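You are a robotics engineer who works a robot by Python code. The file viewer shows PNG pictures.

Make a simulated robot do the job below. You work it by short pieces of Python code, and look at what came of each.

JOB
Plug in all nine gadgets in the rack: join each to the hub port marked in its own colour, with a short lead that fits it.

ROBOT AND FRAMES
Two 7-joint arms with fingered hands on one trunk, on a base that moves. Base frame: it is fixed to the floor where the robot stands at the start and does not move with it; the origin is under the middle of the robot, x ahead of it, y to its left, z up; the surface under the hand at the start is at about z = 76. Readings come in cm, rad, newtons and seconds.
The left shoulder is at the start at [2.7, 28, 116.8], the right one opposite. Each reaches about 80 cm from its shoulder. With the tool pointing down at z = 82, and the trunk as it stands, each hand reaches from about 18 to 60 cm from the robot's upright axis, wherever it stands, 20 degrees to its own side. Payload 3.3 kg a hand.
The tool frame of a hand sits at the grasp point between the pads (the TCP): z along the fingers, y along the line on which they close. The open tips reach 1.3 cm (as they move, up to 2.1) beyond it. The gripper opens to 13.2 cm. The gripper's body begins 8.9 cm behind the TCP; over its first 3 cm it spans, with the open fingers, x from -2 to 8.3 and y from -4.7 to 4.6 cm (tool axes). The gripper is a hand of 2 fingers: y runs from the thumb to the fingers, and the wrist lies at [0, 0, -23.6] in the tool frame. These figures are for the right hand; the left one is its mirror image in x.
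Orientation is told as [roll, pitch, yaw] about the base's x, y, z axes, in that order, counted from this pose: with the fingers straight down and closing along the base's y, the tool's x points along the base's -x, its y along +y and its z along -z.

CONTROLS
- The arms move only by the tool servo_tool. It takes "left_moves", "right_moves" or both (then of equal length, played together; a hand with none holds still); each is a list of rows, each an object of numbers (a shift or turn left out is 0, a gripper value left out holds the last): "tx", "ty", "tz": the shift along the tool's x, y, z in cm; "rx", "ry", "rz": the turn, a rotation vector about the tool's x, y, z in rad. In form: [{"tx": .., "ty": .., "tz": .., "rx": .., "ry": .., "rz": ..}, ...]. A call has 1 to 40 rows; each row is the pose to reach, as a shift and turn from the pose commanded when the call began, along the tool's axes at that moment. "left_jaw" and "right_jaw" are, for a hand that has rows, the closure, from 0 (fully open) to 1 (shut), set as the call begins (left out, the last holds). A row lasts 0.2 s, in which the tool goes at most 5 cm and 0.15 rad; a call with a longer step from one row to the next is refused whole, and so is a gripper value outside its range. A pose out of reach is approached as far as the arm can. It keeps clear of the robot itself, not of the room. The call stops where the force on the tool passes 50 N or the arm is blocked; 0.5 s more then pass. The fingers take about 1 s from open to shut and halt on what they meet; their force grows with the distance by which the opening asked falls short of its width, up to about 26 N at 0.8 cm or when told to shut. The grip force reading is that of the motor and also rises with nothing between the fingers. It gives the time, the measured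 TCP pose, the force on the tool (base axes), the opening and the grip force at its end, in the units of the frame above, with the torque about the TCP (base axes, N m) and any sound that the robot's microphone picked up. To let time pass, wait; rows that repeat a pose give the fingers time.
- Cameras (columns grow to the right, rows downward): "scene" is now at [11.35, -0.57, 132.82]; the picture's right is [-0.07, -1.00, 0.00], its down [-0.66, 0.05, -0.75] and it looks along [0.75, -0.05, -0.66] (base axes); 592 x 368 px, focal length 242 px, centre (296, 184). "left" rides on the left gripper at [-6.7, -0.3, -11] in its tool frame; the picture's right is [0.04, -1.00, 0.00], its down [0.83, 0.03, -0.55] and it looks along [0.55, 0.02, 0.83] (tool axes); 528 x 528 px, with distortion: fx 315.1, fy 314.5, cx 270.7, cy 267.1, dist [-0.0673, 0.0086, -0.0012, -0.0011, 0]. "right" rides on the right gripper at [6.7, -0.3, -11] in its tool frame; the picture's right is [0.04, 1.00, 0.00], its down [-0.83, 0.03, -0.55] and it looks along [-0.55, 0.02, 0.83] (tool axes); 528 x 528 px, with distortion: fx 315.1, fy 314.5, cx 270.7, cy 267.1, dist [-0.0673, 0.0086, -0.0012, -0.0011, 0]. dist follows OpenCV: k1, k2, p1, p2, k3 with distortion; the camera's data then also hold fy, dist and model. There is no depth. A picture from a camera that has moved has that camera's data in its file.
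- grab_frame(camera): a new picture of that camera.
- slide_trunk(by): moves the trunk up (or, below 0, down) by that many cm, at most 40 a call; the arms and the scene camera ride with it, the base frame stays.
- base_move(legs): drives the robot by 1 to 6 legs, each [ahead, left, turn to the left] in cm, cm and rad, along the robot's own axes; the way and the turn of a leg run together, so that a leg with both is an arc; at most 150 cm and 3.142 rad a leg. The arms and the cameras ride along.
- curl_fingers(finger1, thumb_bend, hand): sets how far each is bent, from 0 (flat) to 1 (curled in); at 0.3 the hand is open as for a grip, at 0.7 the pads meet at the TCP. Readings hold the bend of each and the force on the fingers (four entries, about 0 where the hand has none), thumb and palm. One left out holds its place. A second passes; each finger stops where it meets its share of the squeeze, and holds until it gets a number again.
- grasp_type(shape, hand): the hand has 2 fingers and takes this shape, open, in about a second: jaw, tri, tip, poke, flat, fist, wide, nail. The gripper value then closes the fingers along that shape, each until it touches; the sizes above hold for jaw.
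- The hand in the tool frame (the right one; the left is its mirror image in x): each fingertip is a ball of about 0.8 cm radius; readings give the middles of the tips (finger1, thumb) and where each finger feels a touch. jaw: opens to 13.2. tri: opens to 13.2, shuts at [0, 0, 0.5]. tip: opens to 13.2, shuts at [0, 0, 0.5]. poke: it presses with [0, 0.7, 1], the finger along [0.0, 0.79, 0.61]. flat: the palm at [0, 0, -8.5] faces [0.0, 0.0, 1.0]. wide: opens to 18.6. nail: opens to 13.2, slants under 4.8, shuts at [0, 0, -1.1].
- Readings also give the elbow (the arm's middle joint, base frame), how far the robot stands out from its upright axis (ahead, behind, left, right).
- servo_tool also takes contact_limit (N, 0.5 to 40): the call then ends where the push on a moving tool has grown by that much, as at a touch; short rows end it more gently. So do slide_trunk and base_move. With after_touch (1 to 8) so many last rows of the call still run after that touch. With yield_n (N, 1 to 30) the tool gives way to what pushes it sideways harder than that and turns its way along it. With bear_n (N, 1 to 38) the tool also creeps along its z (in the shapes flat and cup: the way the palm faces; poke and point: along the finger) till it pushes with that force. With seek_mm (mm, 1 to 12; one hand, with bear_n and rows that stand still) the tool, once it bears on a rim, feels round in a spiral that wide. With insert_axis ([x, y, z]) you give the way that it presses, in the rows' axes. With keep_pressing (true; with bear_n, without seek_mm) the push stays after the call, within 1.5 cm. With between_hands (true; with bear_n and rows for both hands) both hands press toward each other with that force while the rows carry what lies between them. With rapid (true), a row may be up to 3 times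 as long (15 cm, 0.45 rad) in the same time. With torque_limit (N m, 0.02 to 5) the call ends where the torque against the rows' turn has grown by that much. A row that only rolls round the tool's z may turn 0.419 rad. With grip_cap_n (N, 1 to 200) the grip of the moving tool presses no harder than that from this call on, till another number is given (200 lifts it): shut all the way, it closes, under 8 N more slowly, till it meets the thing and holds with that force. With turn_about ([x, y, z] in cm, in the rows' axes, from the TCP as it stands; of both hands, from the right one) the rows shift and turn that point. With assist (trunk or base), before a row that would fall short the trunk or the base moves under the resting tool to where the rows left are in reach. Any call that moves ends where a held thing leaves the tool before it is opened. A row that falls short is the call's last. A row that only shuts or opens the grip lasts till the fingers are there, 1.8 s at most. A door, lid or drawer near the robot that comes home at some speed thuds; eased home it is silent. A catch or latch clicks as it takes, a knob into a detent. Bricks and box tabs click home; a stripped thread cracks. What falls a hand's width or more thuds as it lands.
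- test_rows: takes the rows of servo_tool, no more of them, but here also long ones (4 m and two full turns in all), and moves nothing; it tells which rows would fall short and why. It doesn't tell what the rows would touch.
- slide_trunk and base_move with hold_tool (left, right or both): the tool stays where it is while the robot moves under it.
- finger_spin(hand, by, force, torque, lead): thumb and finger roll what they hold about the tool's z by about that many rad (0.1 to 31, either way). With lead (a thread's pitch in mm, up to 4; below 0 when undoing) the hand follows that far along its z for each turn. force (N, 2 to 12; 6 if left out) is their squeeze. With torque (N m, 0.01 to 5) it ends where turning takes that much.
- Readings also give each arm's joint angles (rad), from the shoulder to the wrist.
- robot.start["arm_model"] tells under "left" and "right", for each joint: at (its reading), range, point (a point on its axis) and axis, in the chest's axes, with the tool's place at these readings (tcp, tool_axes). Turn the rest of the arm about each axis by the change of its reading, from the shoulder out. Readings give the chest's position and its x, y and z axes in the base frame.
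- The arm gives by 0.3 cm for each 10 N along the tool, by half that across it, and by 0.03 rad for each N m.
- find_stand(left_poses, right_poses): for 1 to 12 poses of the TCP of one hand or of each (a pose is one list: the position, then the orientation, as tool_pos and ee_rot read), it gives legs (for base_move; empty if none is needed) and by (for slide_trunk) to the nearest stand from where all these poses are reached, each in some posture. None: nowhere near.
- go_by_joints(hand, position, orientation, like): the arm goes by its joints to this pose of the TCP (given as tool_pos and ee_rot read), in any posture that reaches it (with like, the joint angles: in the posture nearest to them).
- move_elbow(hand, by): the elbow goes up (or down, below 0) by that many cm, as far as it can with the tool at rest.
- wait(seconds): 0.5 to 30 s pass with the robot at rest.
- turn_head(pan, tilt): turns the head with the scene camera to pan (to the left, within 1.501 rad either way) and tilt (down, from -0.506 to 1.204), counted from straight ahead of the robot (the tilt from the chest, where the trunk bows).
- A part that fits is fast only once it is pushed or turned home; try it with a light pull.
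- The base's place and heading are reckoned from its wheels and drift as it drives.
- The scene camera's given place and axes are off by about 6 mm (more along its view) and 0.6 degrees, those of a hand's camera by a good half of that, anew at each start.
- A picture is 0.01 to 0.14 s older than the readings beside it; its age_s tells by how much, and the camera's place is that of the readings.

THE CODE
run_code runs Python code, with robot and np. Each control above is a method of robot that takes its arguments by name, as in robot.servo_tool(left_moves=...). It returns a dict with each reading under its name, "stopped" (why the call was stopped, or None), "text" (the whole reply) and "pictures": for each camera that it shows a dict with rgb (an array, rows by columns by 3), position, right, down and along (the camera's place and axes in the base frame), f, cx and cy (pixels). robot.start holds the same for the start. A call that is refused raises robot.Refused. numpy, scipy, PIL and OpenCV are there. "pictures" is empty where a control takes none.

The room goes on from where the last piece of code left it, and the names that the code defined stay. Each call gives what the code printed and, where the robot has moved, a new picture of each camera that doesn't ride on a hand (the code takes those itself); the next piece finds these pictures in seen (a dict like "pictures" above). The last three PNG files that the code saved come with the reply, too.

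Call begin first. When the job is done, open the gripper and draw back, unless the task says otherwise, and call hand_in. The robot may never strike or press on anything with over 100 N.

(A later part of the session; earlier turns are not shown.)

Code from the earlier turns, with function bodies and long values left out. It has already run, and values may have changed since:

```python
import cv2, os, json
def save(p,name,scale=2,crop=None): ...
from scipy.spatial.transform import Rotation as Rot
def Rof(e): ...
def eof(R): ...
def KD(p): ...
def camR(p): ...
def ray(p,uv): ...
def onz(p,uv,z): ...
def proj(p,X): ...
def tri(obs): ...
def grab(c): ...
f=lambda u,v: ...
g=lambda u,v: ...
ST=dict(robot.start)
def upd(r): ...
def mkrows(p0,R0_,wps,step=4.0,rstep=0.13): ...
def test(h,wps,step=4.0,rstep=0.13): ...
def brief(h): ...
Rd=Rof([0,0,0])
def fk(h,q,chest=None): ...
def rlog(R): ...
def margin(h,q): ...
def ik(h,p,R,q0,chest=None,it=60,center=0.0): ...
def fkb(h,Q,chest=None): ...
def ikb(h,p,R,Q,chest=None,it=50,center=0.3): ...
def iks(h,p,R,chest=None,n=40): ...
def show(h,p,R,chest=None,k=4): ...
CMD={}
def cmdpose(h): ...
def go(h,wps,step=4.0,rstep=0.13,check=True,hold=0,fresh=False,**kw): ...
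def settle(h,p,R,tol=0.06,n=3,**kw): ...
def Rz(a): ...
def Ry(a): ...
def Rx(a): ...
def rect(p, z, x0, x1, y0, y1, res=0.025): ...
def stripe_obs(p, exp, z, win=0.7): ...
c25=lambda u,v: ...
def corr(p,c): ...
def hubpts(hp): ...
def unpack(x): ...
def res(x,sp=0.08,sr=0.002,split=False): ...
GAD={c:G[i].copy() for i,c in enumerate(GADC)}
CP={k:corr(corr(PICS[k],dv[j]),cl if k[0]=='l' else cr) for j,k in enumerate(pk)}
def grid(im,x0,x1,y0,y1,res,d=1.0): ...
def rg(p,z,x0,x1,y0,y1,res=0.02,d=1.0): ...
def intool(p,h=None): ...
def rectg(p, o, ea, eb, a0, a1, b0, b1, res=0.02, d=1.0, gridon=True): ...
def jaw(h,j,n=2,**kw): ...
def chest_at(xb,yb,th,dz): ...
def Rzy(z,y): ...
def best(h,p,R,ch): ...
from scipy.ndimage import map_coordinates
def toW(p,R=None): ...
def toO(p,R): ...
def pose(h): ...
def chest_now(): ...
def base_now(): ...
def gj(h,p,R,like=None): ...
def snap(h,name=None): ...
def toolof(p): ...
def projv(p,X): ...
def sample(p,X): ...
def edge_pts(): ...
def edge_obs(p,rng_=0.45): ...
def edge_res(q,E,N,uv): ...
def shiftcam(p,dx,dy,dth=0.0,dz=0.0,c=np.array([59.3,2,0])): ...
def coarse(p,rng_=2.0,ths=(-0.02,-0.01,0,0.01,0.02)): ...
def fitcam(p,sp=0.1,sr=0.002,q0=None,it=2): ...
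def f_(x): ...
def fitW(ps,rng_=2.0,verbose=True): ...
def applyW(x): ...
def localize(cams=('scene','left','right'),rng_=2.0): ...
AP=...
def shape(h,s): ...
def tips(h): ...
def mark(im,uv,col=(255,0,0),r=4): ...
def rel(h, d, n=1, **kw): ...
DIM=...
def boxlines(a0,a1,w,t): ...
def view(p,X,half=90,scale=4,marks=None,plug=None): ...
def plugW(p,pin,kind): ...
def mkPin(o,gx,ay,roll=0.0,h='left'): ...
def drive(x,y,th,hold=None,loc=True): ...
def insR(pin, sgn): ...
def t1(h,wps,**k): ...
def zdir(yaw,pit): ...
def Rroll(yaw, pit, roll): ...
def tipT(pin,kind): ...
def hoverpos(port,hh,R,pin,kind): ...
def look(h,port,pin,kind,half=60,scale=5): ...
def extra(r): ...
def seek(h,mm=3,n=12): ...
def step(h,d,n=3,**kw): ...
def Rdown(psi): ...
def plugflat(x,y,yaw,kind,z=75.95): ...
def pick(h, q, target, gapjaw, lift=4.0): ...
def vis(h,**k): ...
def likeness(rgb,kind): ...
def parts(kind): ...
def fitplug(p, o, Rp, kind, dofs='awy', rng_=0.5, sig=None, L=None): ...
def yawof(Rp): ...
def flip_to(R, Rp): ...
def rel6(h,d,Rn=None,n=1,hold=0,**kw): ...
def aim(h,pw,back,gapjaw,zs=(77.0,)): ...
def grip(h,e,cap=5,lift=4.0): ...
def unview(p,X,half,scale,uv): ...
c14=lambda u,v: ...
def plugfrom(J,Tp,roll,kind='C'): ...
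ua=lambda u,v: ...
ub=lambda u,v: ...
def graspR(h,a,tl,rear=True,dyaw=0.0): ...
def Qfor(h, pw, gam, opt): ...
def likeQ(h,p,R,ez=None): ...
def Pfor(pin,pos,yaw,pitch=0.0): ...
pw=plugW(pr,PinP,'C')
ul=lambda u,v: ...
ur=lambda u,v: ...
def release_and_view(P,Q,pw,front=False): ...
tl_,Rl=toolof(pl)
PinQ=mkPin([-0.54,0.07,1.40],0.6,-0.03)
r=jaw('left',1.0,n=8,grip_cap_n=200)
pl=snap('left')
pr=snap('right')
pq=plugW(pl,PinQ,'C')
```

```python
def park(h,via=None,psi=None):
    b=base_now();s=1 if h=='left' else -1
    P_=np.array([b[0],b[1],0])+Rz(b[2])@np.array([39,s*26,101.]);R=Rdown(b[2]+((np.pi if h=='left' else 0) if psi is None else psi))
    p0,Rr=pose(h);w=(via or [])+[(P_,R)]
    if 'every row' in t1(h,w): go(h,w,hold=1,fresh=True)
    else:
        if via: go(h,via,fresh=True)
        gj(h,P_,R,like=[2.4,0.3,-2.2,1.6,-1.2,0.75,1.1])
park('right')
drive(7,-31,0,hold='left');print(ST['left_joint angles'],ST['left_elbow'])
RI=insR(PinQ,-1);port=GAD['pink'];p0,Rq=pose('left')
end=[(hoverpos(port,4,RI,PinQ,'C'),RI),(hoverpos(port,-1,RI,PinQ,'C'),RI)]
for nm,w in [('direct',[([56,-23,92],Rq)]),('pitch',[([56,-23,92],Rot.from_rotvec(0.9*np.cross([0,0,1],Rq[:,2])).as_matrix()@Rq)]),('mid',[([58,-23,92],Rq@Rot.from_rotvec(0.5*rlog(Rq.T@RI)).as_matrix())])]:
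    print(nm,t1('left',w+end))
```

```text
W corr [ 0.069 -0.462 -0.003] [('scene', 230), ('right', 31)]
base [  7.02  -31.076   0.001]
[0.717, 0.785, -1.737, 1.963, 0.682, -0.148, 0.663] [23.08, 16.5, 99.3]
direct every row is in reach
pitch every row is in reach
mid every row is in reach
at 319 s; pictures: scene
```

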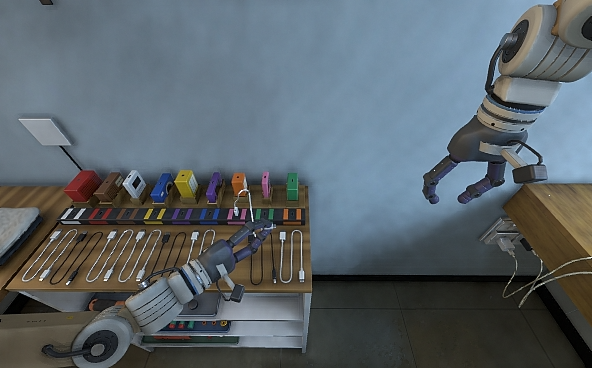

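```python
go('left',[([54,-25,93],Rq@Rot.from_rotvec(0.3*rlog(Rq.T@RI)).as_matrix()),([62,-24,94],Rq@Rot.from_rotvec(0.8*rlog(Rq.T@RI)).as_matrix()),(hoverpos(port,4,RI,PinQ,'C'),RI),(hoverpos(port,2,RI,PinQ,'C'),RI)],step=2,rstep=0.1,hold=2,fresh=True);brief('left')
d,im,q=look('left',port,PinQ,'C');save(im,'b.png',1);save(q,'a.png',1.5);save(view(snap('scene'),port,60,6),'c.png',1)
```

```text
left t 323.6 pos [66.79, -20.02, 89.09] rot [0.036, 0.602, -3.117] F [0.5, 0.0, 0.1] gap 0.53 gf 11.5 stop None
tip-port [-0.112  0.034  1.857] axis [ 0.001  0.001 -1.   ] fit 0
at 324 s; pictures: scene, b.png, a.png, c.png
```

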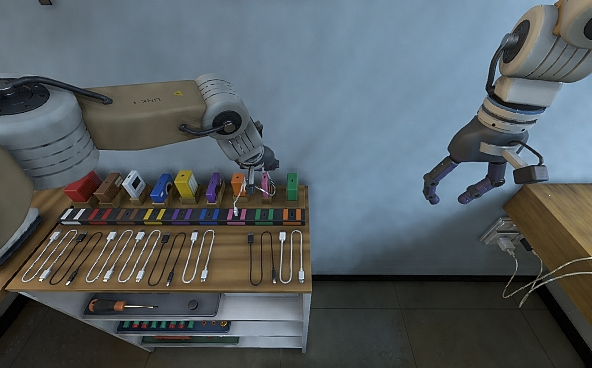

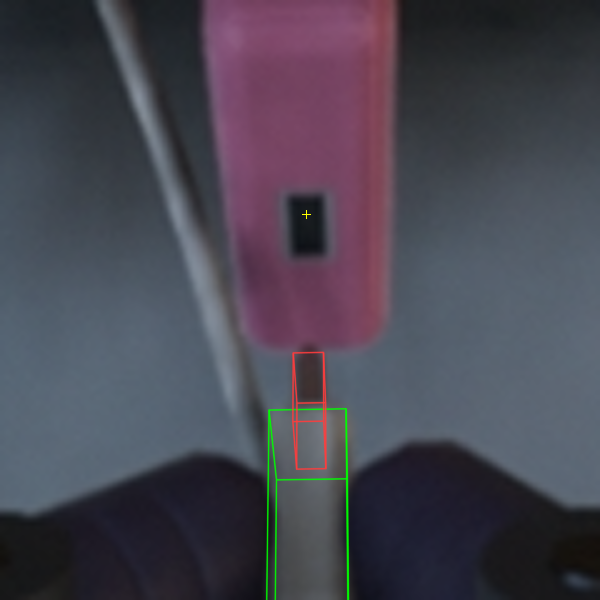

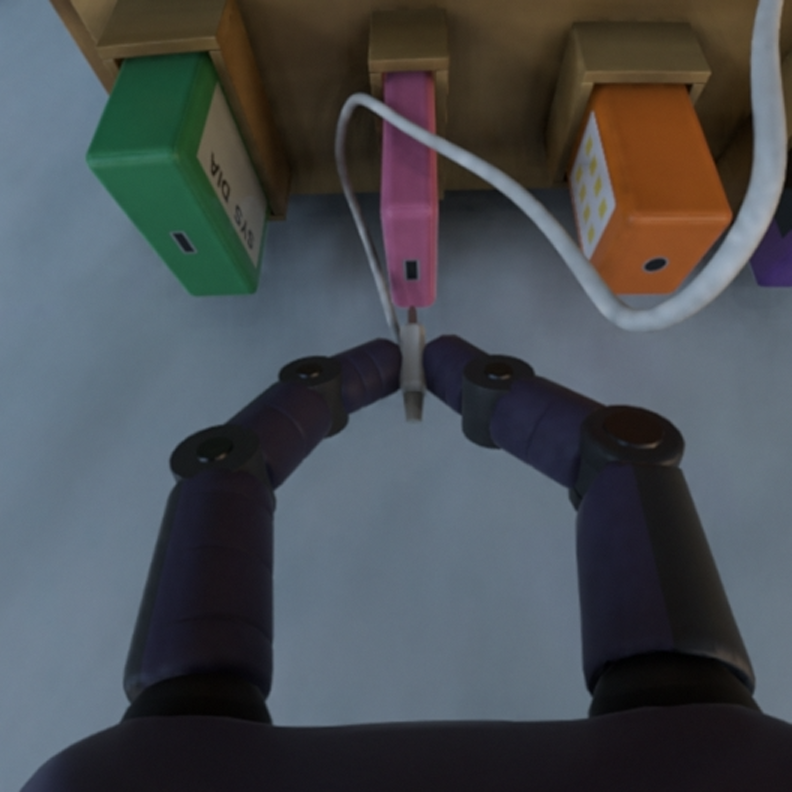

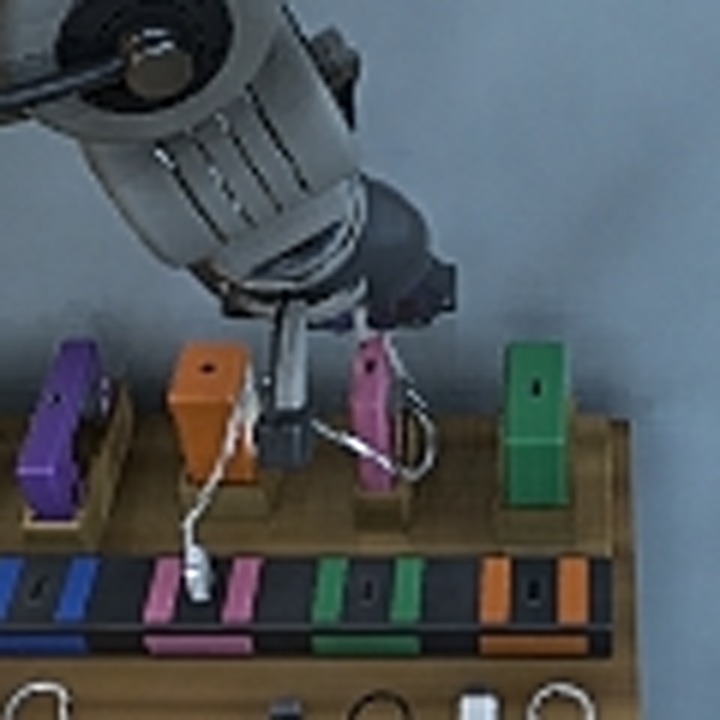

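```python
def findport(p,port,half=(0.8,0.45)):
    res=0.02;im=rect(p,port[2],port[0]-half[0]-.3,port[0]+half[0]+.3,port[1]-half[1]-.15,port[1]+half[1]+.15,res).astype(float)
    g_=cv2.GaussianBlur(im.max(2),(0,0),1.5);H,W_=g_.shape
    c=g_[H//2-20:H//2+20,W_//2-14:W_//2+14];lo=np.percentile(c,3);hi=np.percentile(g_,70)
    m=(g_<lo+0.45*(hi-lo)).astype(np.uint8);n,lab,st,ce=cv2.connectedComponentsWithStats(m)
    cand=[i for i in range(1,n) if st[i,4]*res*res>0.08]
    if not cand: return None,None
    i=min(cand,key=lambda i:np.hypot(ce[i][0]-W_/2,ce[i][1]-H/2))
    X=np.array([port[0]+half[0]+.3-ce[i][1]*res,port[1]+half[1]+.15-ce[i][0]*res,port[2]])
    d=X-p['position'];d/=np.linalg.norm(d);Xc=p['position']+d*((port-p['position'])@d)
    return Xc,(round(st[i,3]*res,2),round(st[i,2]*res,2))
Xp,sz=findport(q,port);print(Xp-port,sz)
pq=plugW(q,PinQ,'C');tip=pq[0]+pq[1][:,0]*0.68
rel('left',Xp+[0,0,0.9]-tip,n=2,hold=2,contact_limit=3)
q=snap('left');Xp,sz=findport(q,port);pq=plugW(q,PinQ,'C');tip=pq[0]+pq[1][:,0]*0.68;print(Xp-port,sz,tip-Xp)
im1=view(q,Xp,50,6,[(Xp,(255,255,0))],pq)
rel('left',Xp+[0,0,0.3]-tip,n=2,hold=1,contact_limit=3)
r=rel('left',[0,0,-0.8],n=8,hold=1,contact_limit=3);brief('left')
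q=snap('left');pq=plugW(q,PinQ,'C');tip=pq[0]+pq[1][:,0]*0.68;print(tip-Xp)
save(np.hstack([im1,view(q,Xp,50,6)]),'a.png',1)
```

```text
[0.07  0.001 0.092] (np.float64(0.96), np.float64(0.36))
[ 0.153 -0.073  0.221] (np.float64(1.0), np.float64(0.38)) [-0.041 -0.006  1.034]
STOPPED stopped in row 5 (left hand): the force on the tool changed by as much as was asked; the commanded pose now lies on the row's line, as far along as the tool got
left t 327.1 pos [66.95, -20.14, 87.31] rot [0.036, 0.602, -3.115] F [-0.4, 0.0, -0.1] gap 0.45 gf 18.5 stop stopped in row 5 (left hand): the force on the tool changed by as much as was asked; the commanded pose now lies on the row's line, as far along as the tool got
[-0.127  0.043  0.01 ]
at 327 s; pictures: scene, a.png
```

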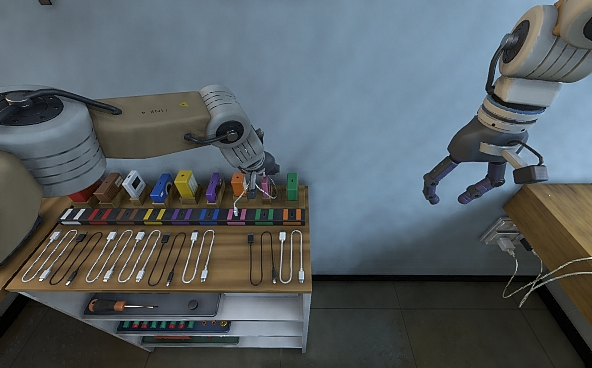

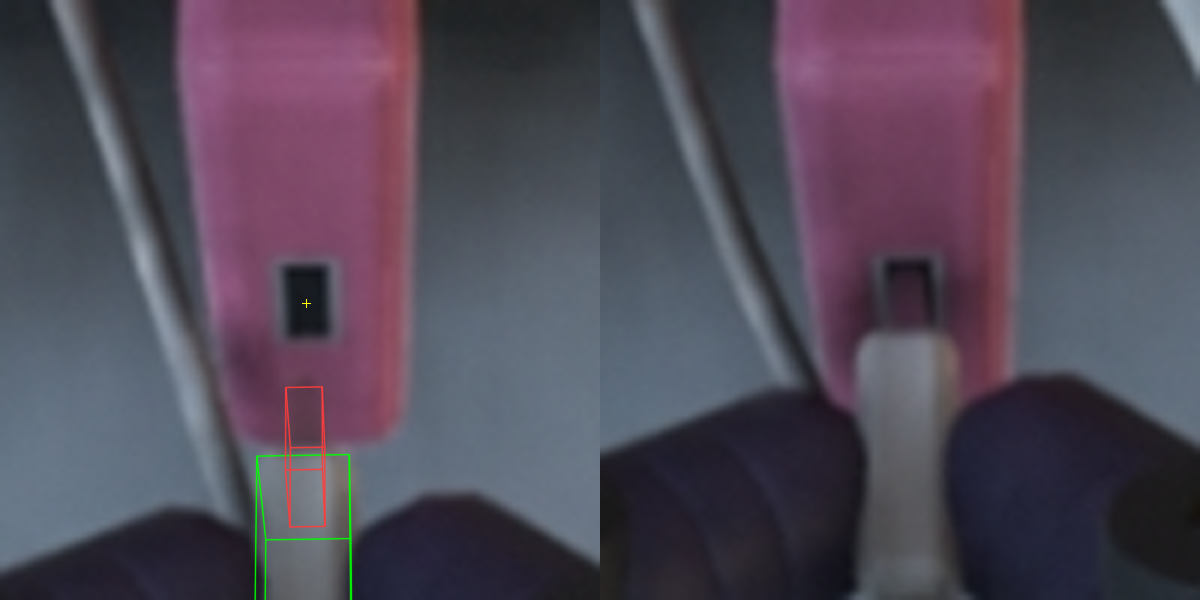

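```python
for i in range(5):
    r=step('left',[0,0,-0.17],3)
    if r['left_mean force'][2]>7 or extra(r): break
q=snap('left');save(view(q,Xp,50,6),'a.png',1);print(ST['left_gripper_force'])
```

```text
step [ 0.    0.   -0.17] pos [ 67.062 -21.073  87.27 ] F [-0.14, 0.13, 2.79] M [-0.01, -0.01, -0.04] [] 
step [ 0.    0.   -0.17] pos [ 67.193 -21.004  87.28 ] F [0.2, 0.0, 4.5] M [0.04, -0.03, 0.01] [] 
step [ 0.    0.   -0.17] pos [ 67.153 -20.973  87.14 ] F [-0.2, 0.59, 6.45] M [-0.01, -0.03, -0.03] [] 
step [ 0.    0.   -0.17] pos [ 67.252 -21.084  87.15 ] F [-1.45, 0.32, 7.86] M [-0.03, 0.0, -0.02] [] 
26.3
at 330 s; pictures: scene, a.png
```

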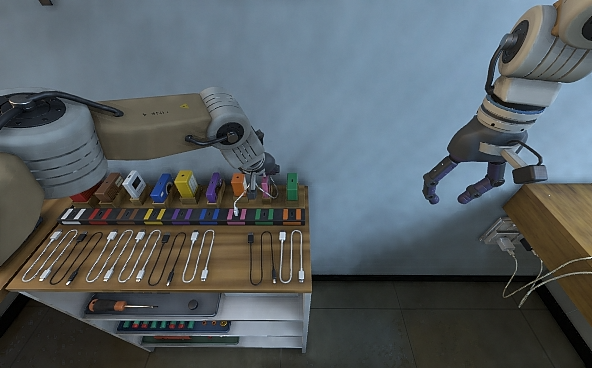

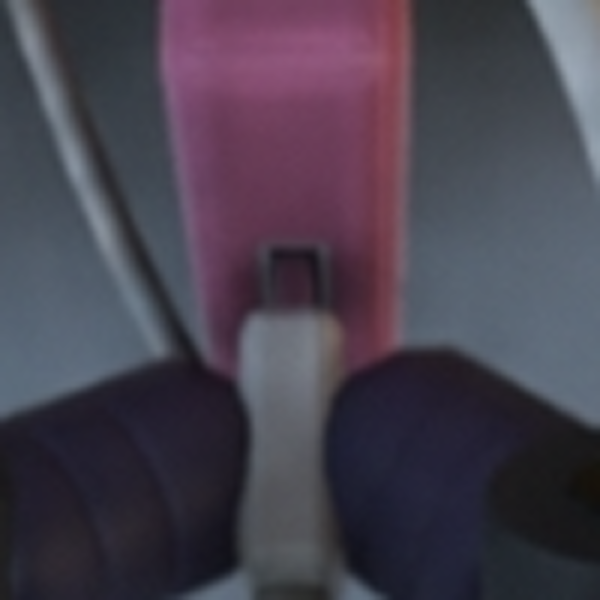

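```python
step('left',[0,0,0.75],3)
step('left',[-0.22,0,0],3)
for i in range(7):
    r=step('left',[0,0,-0.17],3)
    if r['left_mean force'][2]>7 or extra(r): break
q=snap('left');save(view(q,Xp,50,6),'a.png',1);print(ST['left_gripper_force'])
```

```text
step [0.   0.   0.75] pos [ 67.193 -21.014  87.49 ] F [-0.39, 0.02, -1.0] M [-0.03, 0.0, 0.01] [] 
step [-0.22  0.    0.  ] pos [ 66.913 -21.012  87.4  ] F [-0.11, -0.09, -0.71] M [0.01, 0.01, 0.03] [] 
step [ 0.    0.   -0.17] pos [ 66.803 -20.951  87.17 ] F [0.37, -0.26, 0.57] M [0.01, 0.0, 0.01] [] 
step [ 0.    0.   -0.17] pos [ 66.882 -21.111  87.26 ] F [0.55, -0.39, 1.86] M [-0.01, -0.01, -0.04] [] 
step [ 0.    0.   -0.17] pos [ 66.893 -20.921  86.98 ] F [0.9, -0.08, 4.88] M [-0.03, -0.07, 0.02] [] 
step [ 0.    0.   -0.17] pos [ 66.923 -21.002  86.97 ] F [0.77, 0.16, 6.95] M [0.0, -0.05, 0.0] [] 
step [ 0.    0.   -0.17] pos [ 66.883 -20.931  87.08 ] F [0.47, 0.06, 9.18] M [0.01, -0.09, 0.0] [] 
25.8
at 336 s; pictures: scene, a.png
```

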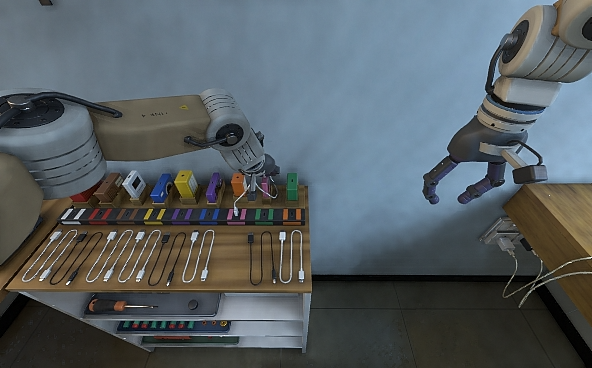

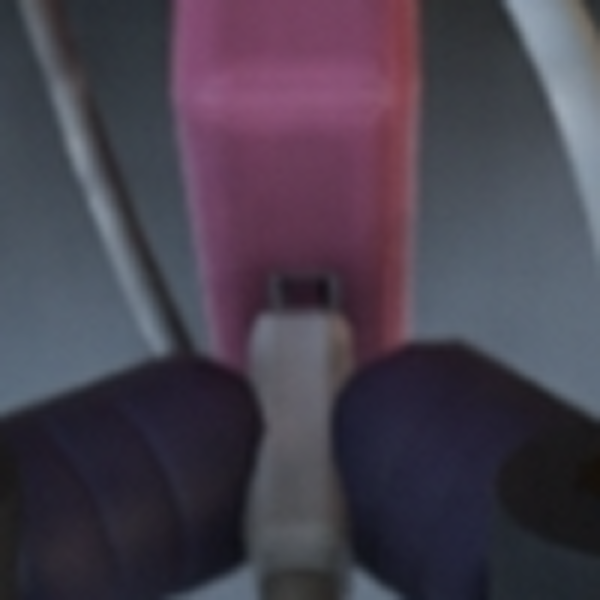

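```python
snapd=False
for i in range(8):
    r=step('left',[0,0,-0.2],3)
    if any('snap' in e or 'click' in e for e in extra(r)): snapd=True
    if r['left_mean force'][2]>(14 if snapd else 21): break
q=snap('left');save(view(q,Xp,50,6),'a.png',1)
```

```text
step [ 0.   0.  -0.2] pos [ 66.962 -21.082  86.6  ] F [1.4, -0.27, 8.12] M [0.03, -0.08, -0.02] ['heard: snap'] 
step [ 0.   0.  -0.2] pos [ 66.822 -21.091  86.62 ] F [1.01, -0.44, 11.39] M [-0.03, -0.04, 0.02] [] 
step [ 0.   0.  -0.2] pos [ 66.852 -21.091  86.57 ] F [1.61, 0.01, 13.59] M [-0.04, -0.05, -0.04] [] 
step [ 0.   0.  -0.2] pos [ 66.893 -20.961  86.53 ] F [1.84, -0.8, 16.39] M [-0.03, 0.0, 0.02] []
at 339 s; pictures: scene, a.png
```

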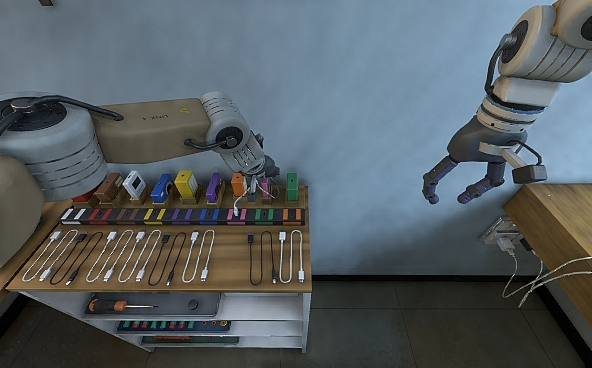

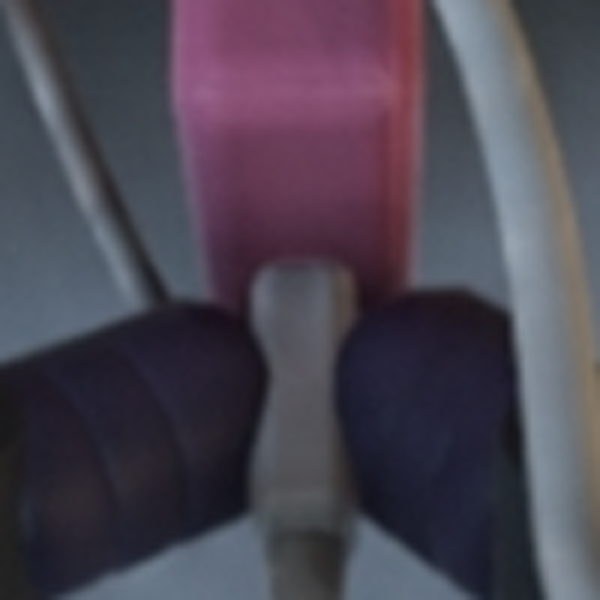

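```python
def unload(h):
    for i in range(8):
        f=ST.get(h+'_mean force',ST[h+'_wrist_force'])[2]
        if f<2.5 and i>0: break
        step(h,[0,0,float(np.clip(f*0.05,0.1,0.8))],3)
def letgo(h,up=6,back=5):
    unload(h);jaw(h,0.82,n=3)
    p_,R=pose(h)
    go(h,[(p_-R[:,2]*2.5+[0,0,1],R),(p_-R[:,2]*back+[0,0,up],R)],step=1.2,hold=2,fresh=True,contact_limit=4);brief(h)
letgo('left')
pl=snap('left');save(pl,'a.png',1.5);save(view(snap('scene'),[62,-18,84],50,8),'b.png',1)
```

```text
step [0.  0.  0.8] pos [ 66.932 -21.072  86.61 ] F [0.99, -0.37, 4.62] M [0.0, 0.01, 0.02] [] 
step [0.    0.    0.231] pos [ 66.883 -20.961  86.73 ] F [0.07, -0.04, 0.18] M [-0.02, 0.02, 0.02] [] 
left t 346.4 pos [63.94, -19.84, 96.92] rot [0.035, 0.603, -3.113] F [0.4, 0.0, -0.6] gap 2.45 gf 0.1 stop None
at 346 s; pictures: scene, a.png, b.png
```

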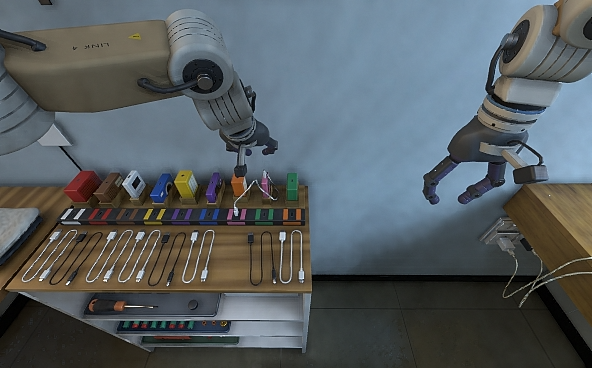

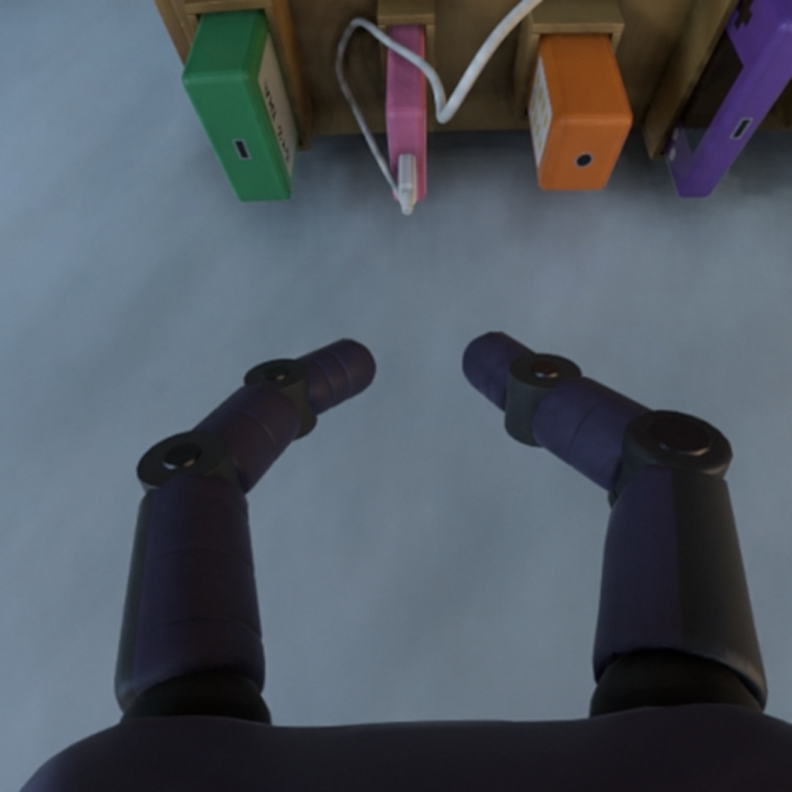

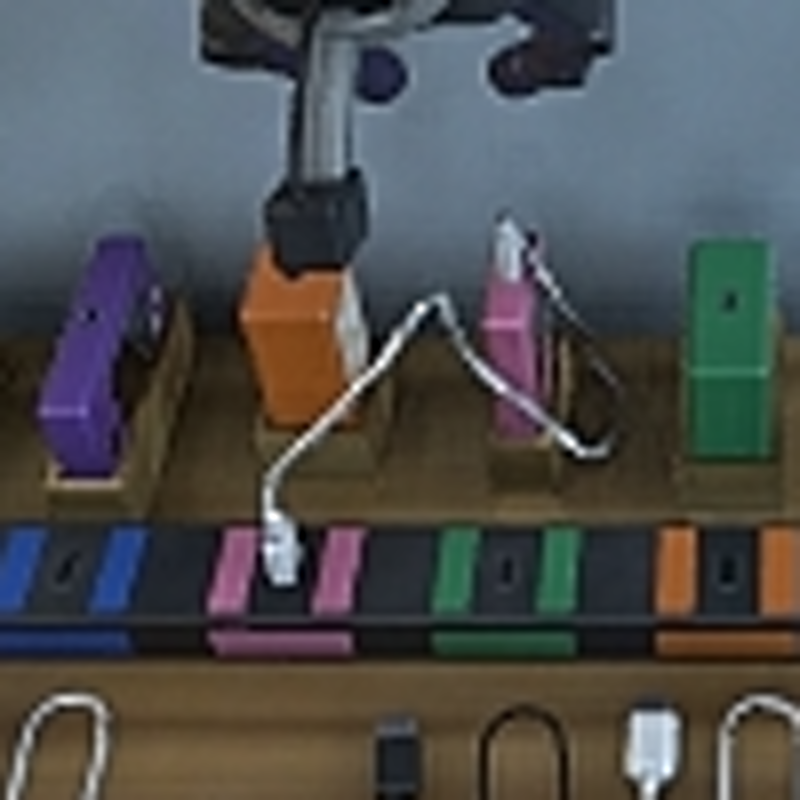

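```python
def B2W(p,b=None):
    b=base_now() if b is None else b; return np.array([b[0],b[1],0])+Rz(b[2])@np.array(p,float)
def slerp(Ra,Rb,f): return Ra@Rot.from_rotvec(f*rlog(Ra.T@Rb)).as_matrix()
def trygo(h,cands,tail=[],**kw):
    msgs=[]
    for w in cands:
        m=t1(h,w+tail)
        if 'every row' in m:
            p0,Rr=pose(h)
            # split into calls of at most 40 rows
            st,rs=kw.pop('step',3.0),kw.pop('rstep',0.12);cur=[];first=True
            for wp in w:
                pc,Rc=(p0,Rr) if first else CMD[h]
                if len(mkrows(pc,Rc,cur+[wp],st,rs))>37 and cur:
                    r=go(h,cur,st,rs,check=False,fresh=first,**kw);first=False;cur=[]
                    assert not r['stopped'],r['stopped']
                cur.append(wp)
            r=go(h,cur,st,rs,check=False,hold=2,fresh=first,**kw)
            if extra(r): print(extra(r))
            return True
        msgs.append(m)
    print('no path',msgs[:2]);return False
def readyQ(opt,Gp,RQ):
    # bring the empty left hand to 15 cm short of the hand-over grip
    b=base_now();Pre=Gp-RQ[:,2]*15+Rz(b[2])@np.array([4,0,5.])
    p0,Rr=pose('left');mid=B2W([44,16,100])
    if np.linalg.norm(p0-mid)>6: assert trygo('left',[[(mid,Rr)],[(mid,slerp(Rr,Rdown(b[2]+np.pi),0.5))],[(mid+Rz(b[2])@np.array([4,4,-2]),Rr)]])
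    lk=likeQ('left',Pre,RQ,103);gj('left',Pre,RQ,like=lk[1])
    return Pre
def hoverP(pw,psi,z=81):
    T=np.array([*(pw[0]-pw[1][:,0]*0.6)[:2],z]);R=Rdown(psi);p0,Rr=pose('right')
    up=np.array([T[0]-2,T[1]-1,max(90,min(p0[2],96))])
    ok=trygo('right',[[(up,R),(T,R)]],tail=[(T*[1,1,0]+[0,0,75.6],R)])
    if not ok:
        gj('right',B2W([40,-18,97]),R,like=[2.3,0.1,-2.2,1.5,-1.15,0.65,1.1-(psi-base_now()[2])]);assert trygo('right',[[(up,R),(T,R)]],tail=[(T*[1,1,0]+[0,0,75.6],R)])
def fitinP(p,pin,kind,dofs='awy',rng_=0.25):
    q=intool(p);o,R,_=fitplug(q,pin[0],pin[1],kind,dofs,rng_);return o,R
def Aplug(i):
    x,y,a=AP[i];kind='Ab' if i in(2,5,8) else 'A';return plugflat(x+1.05*np.cos(a),y+1.05*np.sin(a),a,kind)
RA0=np.array([[-1,0,0],[0,1,0],[0,0,-1.]]);RS0=np.array([[1,0,0],[0,-1,0],[0,0,-1.]])
def pickplug(pw,back,gapjaw,front,cap=6):
    h='right';kind=pw[2]
    pw,e,p=aim(h,pw,back,gapjaw,zs=(78.3,77.0))
    if np.linalg.norm(e[:2])>0.45: save(view(p,pw[0],100,4,None,pw),'a.png',1);raise RuntimeError('aim')
    p1,p15,p2=grip(h,e,cap=cap,lift=3.2)
    pin=(np.array([back if front else -back,-0.1,-0.28-DIM[kind]['T']/2]),RS0 if front else RA0)
    pin=fitinP(p15,pin,kind);print('in P',pin[0],'yaw',yawof(pin[1]))
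    im=np.hstack([view(p_,toolof(p_)[0]+[0,0,0.6],55,4,None,plugW(p_,pin,kind)) for p_ in(p15,p2)])
    return pin,im
trygo('left',[[(B2W([44,18,101]),pose('left')[1])]])
drive(7,-15,0)
shape('right','nail');jaw('right',0.82)
pw=Aplug(9);hoverP(pw,yawof(pw[1]))
PinP,im=pickplug(pw,0.62,0.82,False);save(im,'a.png',1)
```

```text
W corr [-0.19   0.509  0.002] [('scene', 217), ('left', 181), ('right', 55)]
base [  6.683 -14.352   0.003]
aim err [-0.161  0.078] z 76.88 yaw err 0.006
touch z 75.54 gap 1.18 [[-0.07, 0.67, -1.1], [-0.07, -0.88, -1.14]] [5.0, 0.0, 0.1, 0.0, 4.8, 0.1] []
lifted gap 1.17 tips [[0.07, 1.29, -1.11], [0.06, -1.47, -1.2]] [[-0.01, 0.64, -1.14], [0.01, -0.84, -1.12]] [5.1, 0.1, 0.0, 0.0, 5.1, 0.0] []
in P [-0.592 -0.017 -0.67 ] yaw 3.133698584836495
at 369 s; pictures: scene, a.png
```

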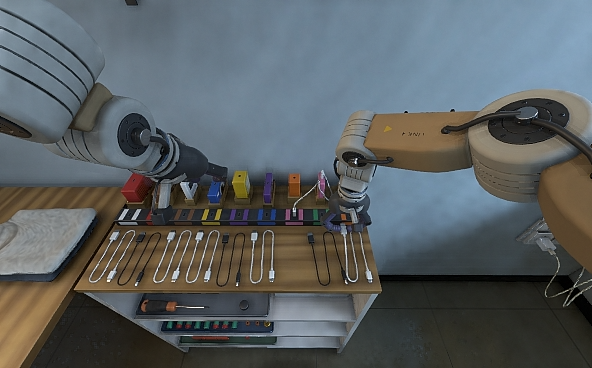

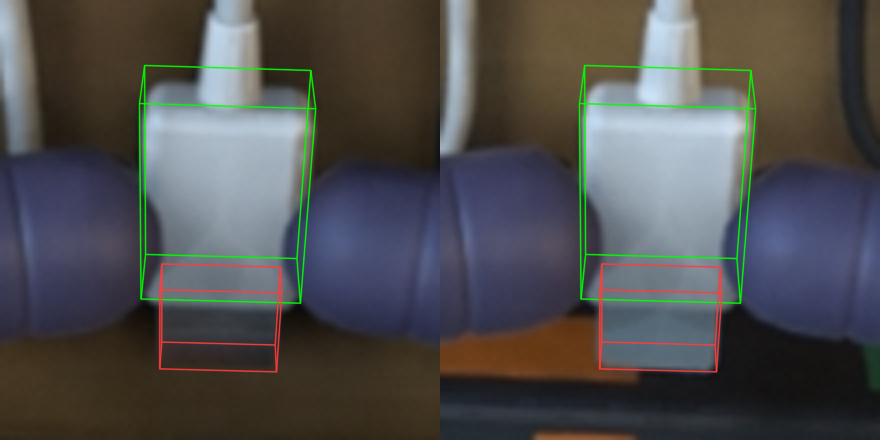

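```python
def ho_approach(PinP,kind,opt,pos,yaw,back,gam=0.55,via=[]):
    if ST['left_shape']!='tip': shape('left','tip')
    jaw('left',0.8)
    w=via+[Pfor(PinP,pos,yaw)]
    assert trygo('right',[w],step=1.6,rstep=0.1)
    pr=snap('right');pw=plugW(pr,PinP,kind);RQ=Qfor('left',pw,gam,opt);Gp=pw[0]-pw[1][:,0]*back
    readyQ(opt,Gp,RQ)
    assert trygo('left',[[(Gp-RQ[:,2]*9,RQ),(Gp-RQ[:,2]*4.0,RQ)]],tail=[(Gp,RQ)],step=2.5)
    return ho_look(PinP,kind,back)
def ho_look(PinP,kind,back,half=55,scale=4):
    pl=snap('left');pr=snap('right');pw=plugW(pr,PinP,kind);Gp=pw[0]-pw[1][:,0]*back
    return pw,np.hstack([view(pl,Gp,half,scale,None,pw),view(pr,Gp,half,scale,None,pw)])
def ho_close(PinP,kind,back,adj=(0,0,0)):
    for stand in(1.5,0.0,0.0):
        pl=snap('left');pr=snap('right');pw=plugW(pr,PinP,kind);Gp=pw[0]+pw[1]@(np.array(adj)-[back,0,0]);tl_,Rl=toolof(pl)
        d=Gp-(tl_+Rl@np.array([0,0.0,0.48+stand]))
        if stand==0 and np.linalg.norm(d)<0.17: break
        r=rel('left',d,n=max(1,int(np.linalg.norm(d)/0.8)+1),hold=2,contact_limit=3.5)
    pl=snap('left');pr=snap('right');pw=plugW(pr,PinP,kind);tl_,Rl=toolof(pl)
    print('grip pt rel plug',pw[1].T@(tl_+Rl@np.array([0,0,0.48])-pw[0]))
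    r=jaw('left',1.0,n=8,grip_cap_n=9)
    print('Q gap',r['left_finger_gap'],'touch',r.get('left_touch'),r['left_finger forces'],'F',r['left_mean force'],'P gap',r['right_finger_gap'])
    t=np.array(r.get('left_touch',[]));ok=t.shape==(2,3) and np.abs(t[:,2]-0.45).max()<0.45 and r['left_finger_gap']>0.2
    return ok,pw
def ho_finish(pw,gam=0.55):
    kind=pw[2];pl,pr=release_and_view('right','left',pw)
    tl_,Rl=toolof(pl);o=Rl.T@(pw[0]-tl_);a=Rl.T@pw[1][:,0];gx=np.arctan2(-a[0],a[2])
    tp=tips('left');yc=tp[:,1].mean();sl=(tp[0,2]-tp[1,2])/(tp[0,1]-tp[1,1]);ay=-0.6*sl*np.cos(gx)
    PinQ=mkPin([o[0],yc-0.12+ay*1.3,o[2]],gx,ay);print('PinQ',PinQ[0],'gam %.3f ay %.3f'%(gx,ay))
    return PinQ,pl,pr
def showQ(PinQ,kind,pl,pr,half=55,scale=4):
    pq=plugW(pl,PinQ,kind)
    return np.hstack([view(pl,pq[0]-pq[1][:,0]*0.6,half,scale,None,pq),view(pr,pq[0],half,scale,None,pq)])
PinP=(PinP[0]+[-0.07,0,0],PinP[1])
pw,im=ho_approach(PinP,'A',2,B2W([45.5,-11,88.5]),base_now()[2]-0.3,1.35,via=[(pose('right')[0]+[-1.5,0,5],pose('right')[1])])
ok,pw=ho_close(PinP,'A',1.35);ims=[im]
if ok:
    PinQ,pl,pr=ho_finish(pw);ims.append(showQ(PinQ,'A',pl,pr))
save(np.vstack(ims),'a.png',1)
```

```text
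grip pt rel plug [-1.267  0.021  0.011]
Q gap 0.49 touch [[-0.03, 0.41, 0.54], [0.02, -0.38, 0.54]] [7.1, 0.1, 0.1, 0.0, 8.1, 0.1] F [0.26, 0.12, 0.74] P gap 1.15
left gap 0.46 [[0.03, 0.95, 0.42], [-0.02, -0.79, 0.44]] [[0.03, 0.53, 0.43], [0.02, -0.33, 0.41]] [23.7, 0.0, 0.0, 0.1, 23.5, 0.1] []
PinQ [-0.637 -0.032  1.578] gam 0.550 ay 0.006
at 389 s; pictures: scene, a.png
```

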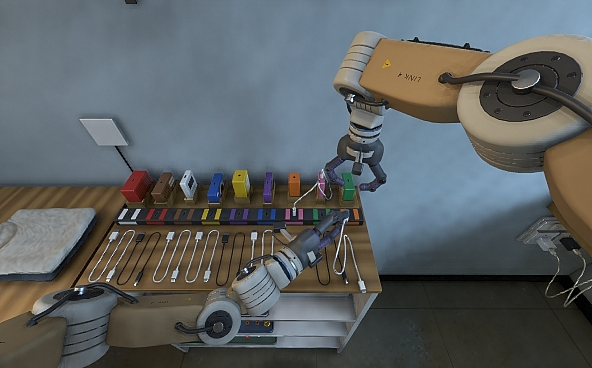

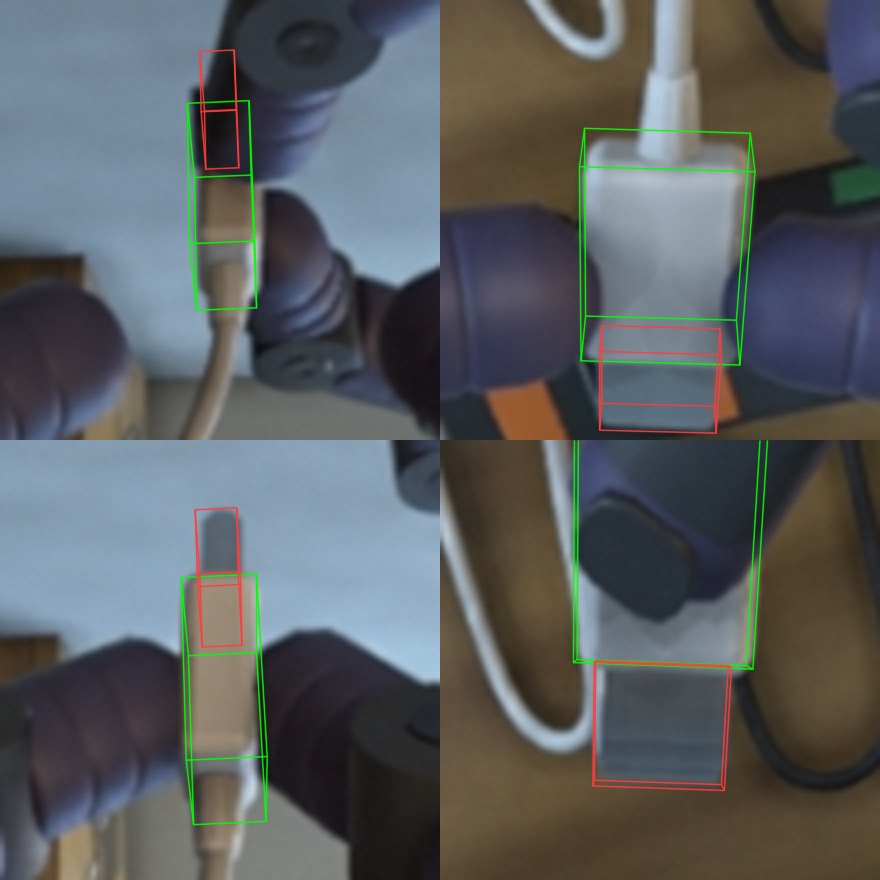

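```python
def refineQ(PinQ,kind,pl):
    q=intool(pl);o,R=PinQ;d=DIM[kind];side=np.sign((q['position']-o)@R[:,1])
    ts=np.arange(-1.0,1.0001,0.02);rows=[]
    segs=[(a,d['W'],d['T']) for a in np.arange(-d['L']+0.25,-0.1,0.12)]+[(a,d['w'],d['t']) for a in np.arange(0.12,d['l']-0.2,0.06)]
    for a,w,t in segs:
        wn=0 if kind=='B' else side*(w/2-0.1)
        v,_=sample(q,o+a*R[:,0]+wn*R[:,1]+ts[:,None]*R[:,2]);g_=np.linalg.norm(np.gradient(cv2.GaussianBlur(v,(1,0),0,sigmaY=1.2),axis=0),axis=1)
        rows.append((a,t,np.sqrt(g_)))
    bs=(-1,0,0)
    for c in np.arange(-0.3,0.3001,0.01):
        for s in np.arange(-0.14,0.1401,0.01):
            sc=sum(np.interp(c+s*a-t/2,ts,g_)+np.interp(c+s*a+t/2,ts,g_) for a,t,g_ in rows)
            if sc>bs[0]: bs=(sc,c,s)
    c,s=bs[1:];Rn=R@Ry(-s);print('refine dy %.2f slope %.2f'%(c,s),'a',Rn[:,0])
    return o+c*R[:,2],Rn
PinQ=refineQ(PinQ,'A',pl);im0=showQ(PinQ,'A',pl,pr)
SP={}
for i,(y,k,kind) in {1:(30.3,'l4','C'),2:(23,'l4','B'),3:(15.1,'l3','C'),4:(7.3,'l3','C'),5:(-0.1,'r3','B'),6:(-8,'r3','C'),8:(-24.5,'r4','B'),9:(-31.1,'r4','C')}.items():
    SP[i]=fitplug(CP[k],*plugflat(42,y,np.pi,kind),rng_=0.7);print(i,SP[i][0],round(yawof(SP[i][1]),2))
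p_,R_=pose('left');go('left',(p_+[0,3.5,1],R_),step=1.5,fresh=True)
pP,RPm=pose('right');go('right',[(pP+[0,-5,3],RPm),([48,-35,92],Rd)],fresh=True)
jaw('right',0.83)
pw=SP[9];hoverP(pw,yawof(pw[1])+np.pi,z=82)
p=snap('right');pw=fitplug(p,*pw,rng_=0.8);print(pw[0],yawof(pw[1]))
save(np.hstack([im0[:,:440],view(p,pw[0],110,2,None,pw)]),'a.png',1)
```

```text
refine dy -0.01 slope -0.04 a [-0.522 -0.034  0.852]
1 [41.96  30.357 76.27 ] 3.13
2 [41.395 23.27  76.375] 3.12
3 [41.964 14.979 76.27 ] 3.13
4 [41.953  7.265 76.27 ] 3.13
5 [41.372 -0.277 76.375] -3.11
6 [42.121 -8.105 76.27 ] -3.11
8 [ 42.077 -24.524  76.375] -2.99
9 [ 41.925 -31.336  76.27 ] -3.14
[ 43.943 -35.257  76.27 ] -2.376442837999596
at 395 s; pictures: scene, a.png
```

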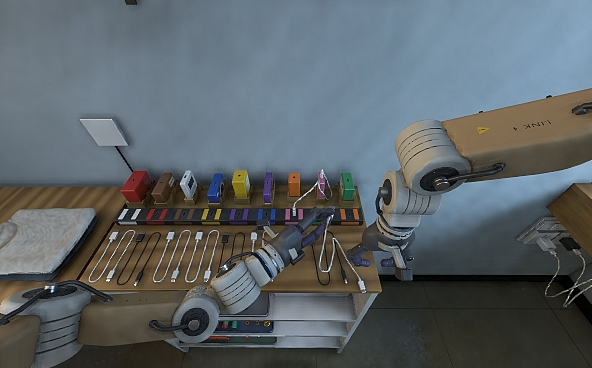

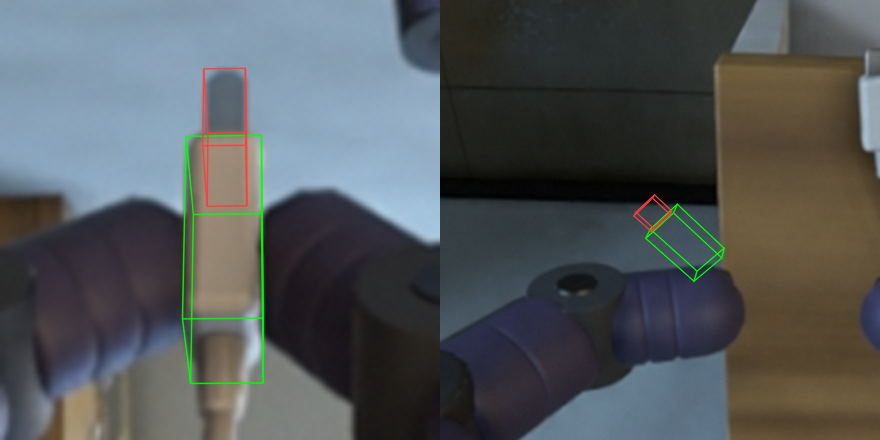

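```python
def findplug(p,kind,xr,yr,yaws):
    L=likeness(p['rgb'],kind);d=DIM[kind];z=75.95+d['T']/2
    pts=[];wt=[]
    for a in np.linspace(-d['L']+0.15,-0.15,6):
        for w in np.linspace(-d['W']/2+0.15,d['W']/2-0.15,3): pts.append([a,w,0.1]);wt.append(1)
        for w in(-d['W']/2-0.3,d['W']/2+0.3): pts.append([a,w,0]);wt.append(-1)
    for a in(0.2,d['l']-0.15):
        for w in(-d['w']/4,d['w']/4): pts.append([a,w,0]);wt.append(0.5)
    for w in(-0.3,0,0.3): pts.append([d['l']+0.4,w,0]);wt.append(-1)
    pts.append([-d['L']-0.4,0,0]);wt.append(1.5)
    for w in(-0.55,0.55): pts.append([-d['L']-0.45,w,0]);wt.append(-1)
    pts=np.array(pts);wt=np.array(wt);X_,Y_=np.meshgrid(np.arange(*xr,0.15),np.arange(*yr,0.15));O=np.stack([X_.ravel(),Y_.ravel(),np.full(X_.size,z)],1)
    bs=(-1e9,)
    for a in yaws:
        uv=projv(p,O[:,None]+(pts@Rz(a).T)[None]);v=map_coordinates(L,[uv[...,1],uv[...,0]],order=1,cval=0)
        sc=v@wt;j=sc.argmax()
        if sc[j]>bs[0]: bs=(sc[j],O[j],a)
    print('find score %.1f of %.1f'%(bs[0],np.abs(wt).sum()),bs[1],round(bs[2],2))
    return bs[1],Rz(bs[2]),kind
go('right',([43,-30,84],Rd),hold=2,fresh=True);p=snap('right')
pw=findplug(p,'C',(39.3,47),(-33,-25),np.arange(2.0,4.3,0.1));pw=fitplug(p,*pw,rng_=0.15);print(pw[0],yawof(pw[1]))
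save(view(p,pw[0],200,2,None,pw),'a.png',1)
```

```text
find score 31.8 of 38.5 [ 39.45 -29.25  76.27] 3.3
[ 39.452 -29.143  76.27 ] -3.006855691497531
at 396 s; pictures: scene, a.png
```

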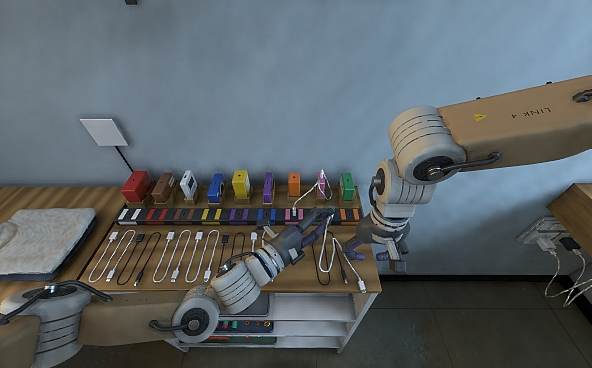

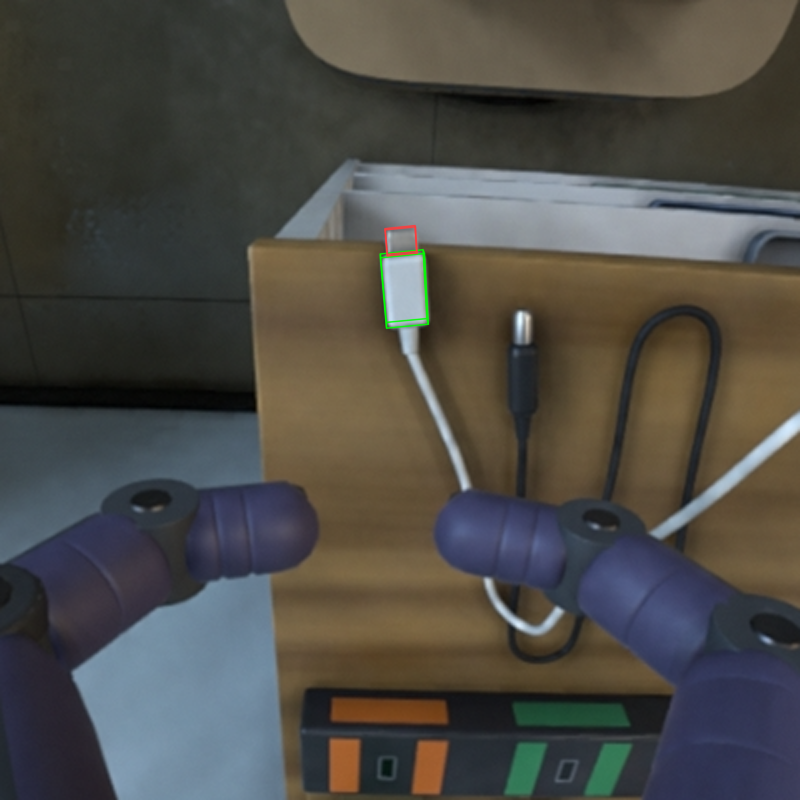

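```python
p_,R_=pose('left');go('left',(p_+[3,0,0],R_),step=1.0,fresh=True,hold=3)
p=snap('right');pw=findplug(p,'C',(39.0,46),(-33,-25),np.arange(2.0,4.3,0.1));pw=fitplug(p,*pw,rng_=0.15);print(pw[0],yawof(pw[1]))
im0=view(p,pw[0],110,2,None,pw)
if pw[0][0]>40.0:
    hoverP(pw,yawof(pw[1])+np.pi,z=81) if False else go('right',(np.array([*(pw[0]-pw[1][:,0]*0.6)[:2],81]),flip_to(Rd,pw[1])),hold=2,fresh=True)
    PinS,im=pickplug(pw,0.66,0.84,True);save(np.hstack([im0,im]),'a.png',1)
else: save(im0,'a.png',1)
```

```text
find score 31.7 of 38.5 [ 39.6  -29.1   76.27] 3.4
[ 39.479 -29.1    76.27 ] -2.919513023712574
at 397 s; pictures: scene, a.png
```

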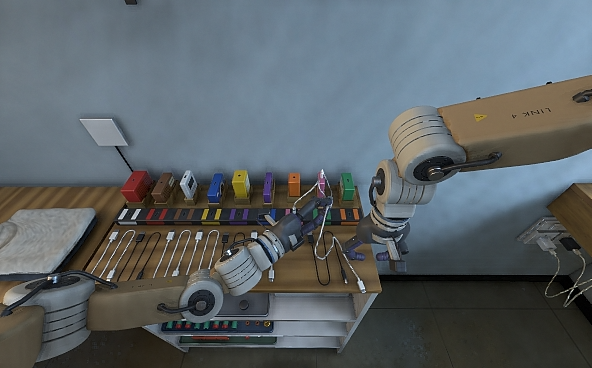

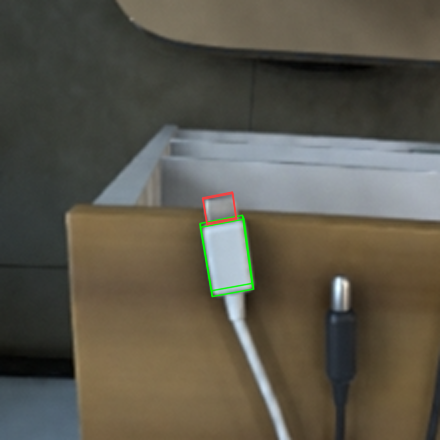

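```python
go('right',(np.array([*(pw[0]-pw[1][:,0]*0.6)[:2],81]),flip_to(Rd,pw[1])),hold=2,fresh=True)
PinS,im=pickplug(pw,0.68,0.84,True);save(im,'a.png',1)
```

```text
aim err [0.066 0.041] z 76.98 yaw err 0.007
touch z 75.63 gap 0.5 [[0.0, 0.2, -1.34], [0.01, -0.47, -1.09]] [4.4, 0.0, 0.1, 0.1, 4.5, 0.0] []
lifted gap 0.44 tips [[-0.03, 0.88, -1.22], [-0.04, -1.07, -1.16]] [[0.01, 0.2, -1.19], [0.02, -0.43, -1.05]] [4.1, 0.0, 0.0, 0.1, 4.2, 0.0] []
in P [-0.273 -0.156 -0.6  ] yaw -0.07435567865347888
at 409 s; pictures: scene, a.png
```

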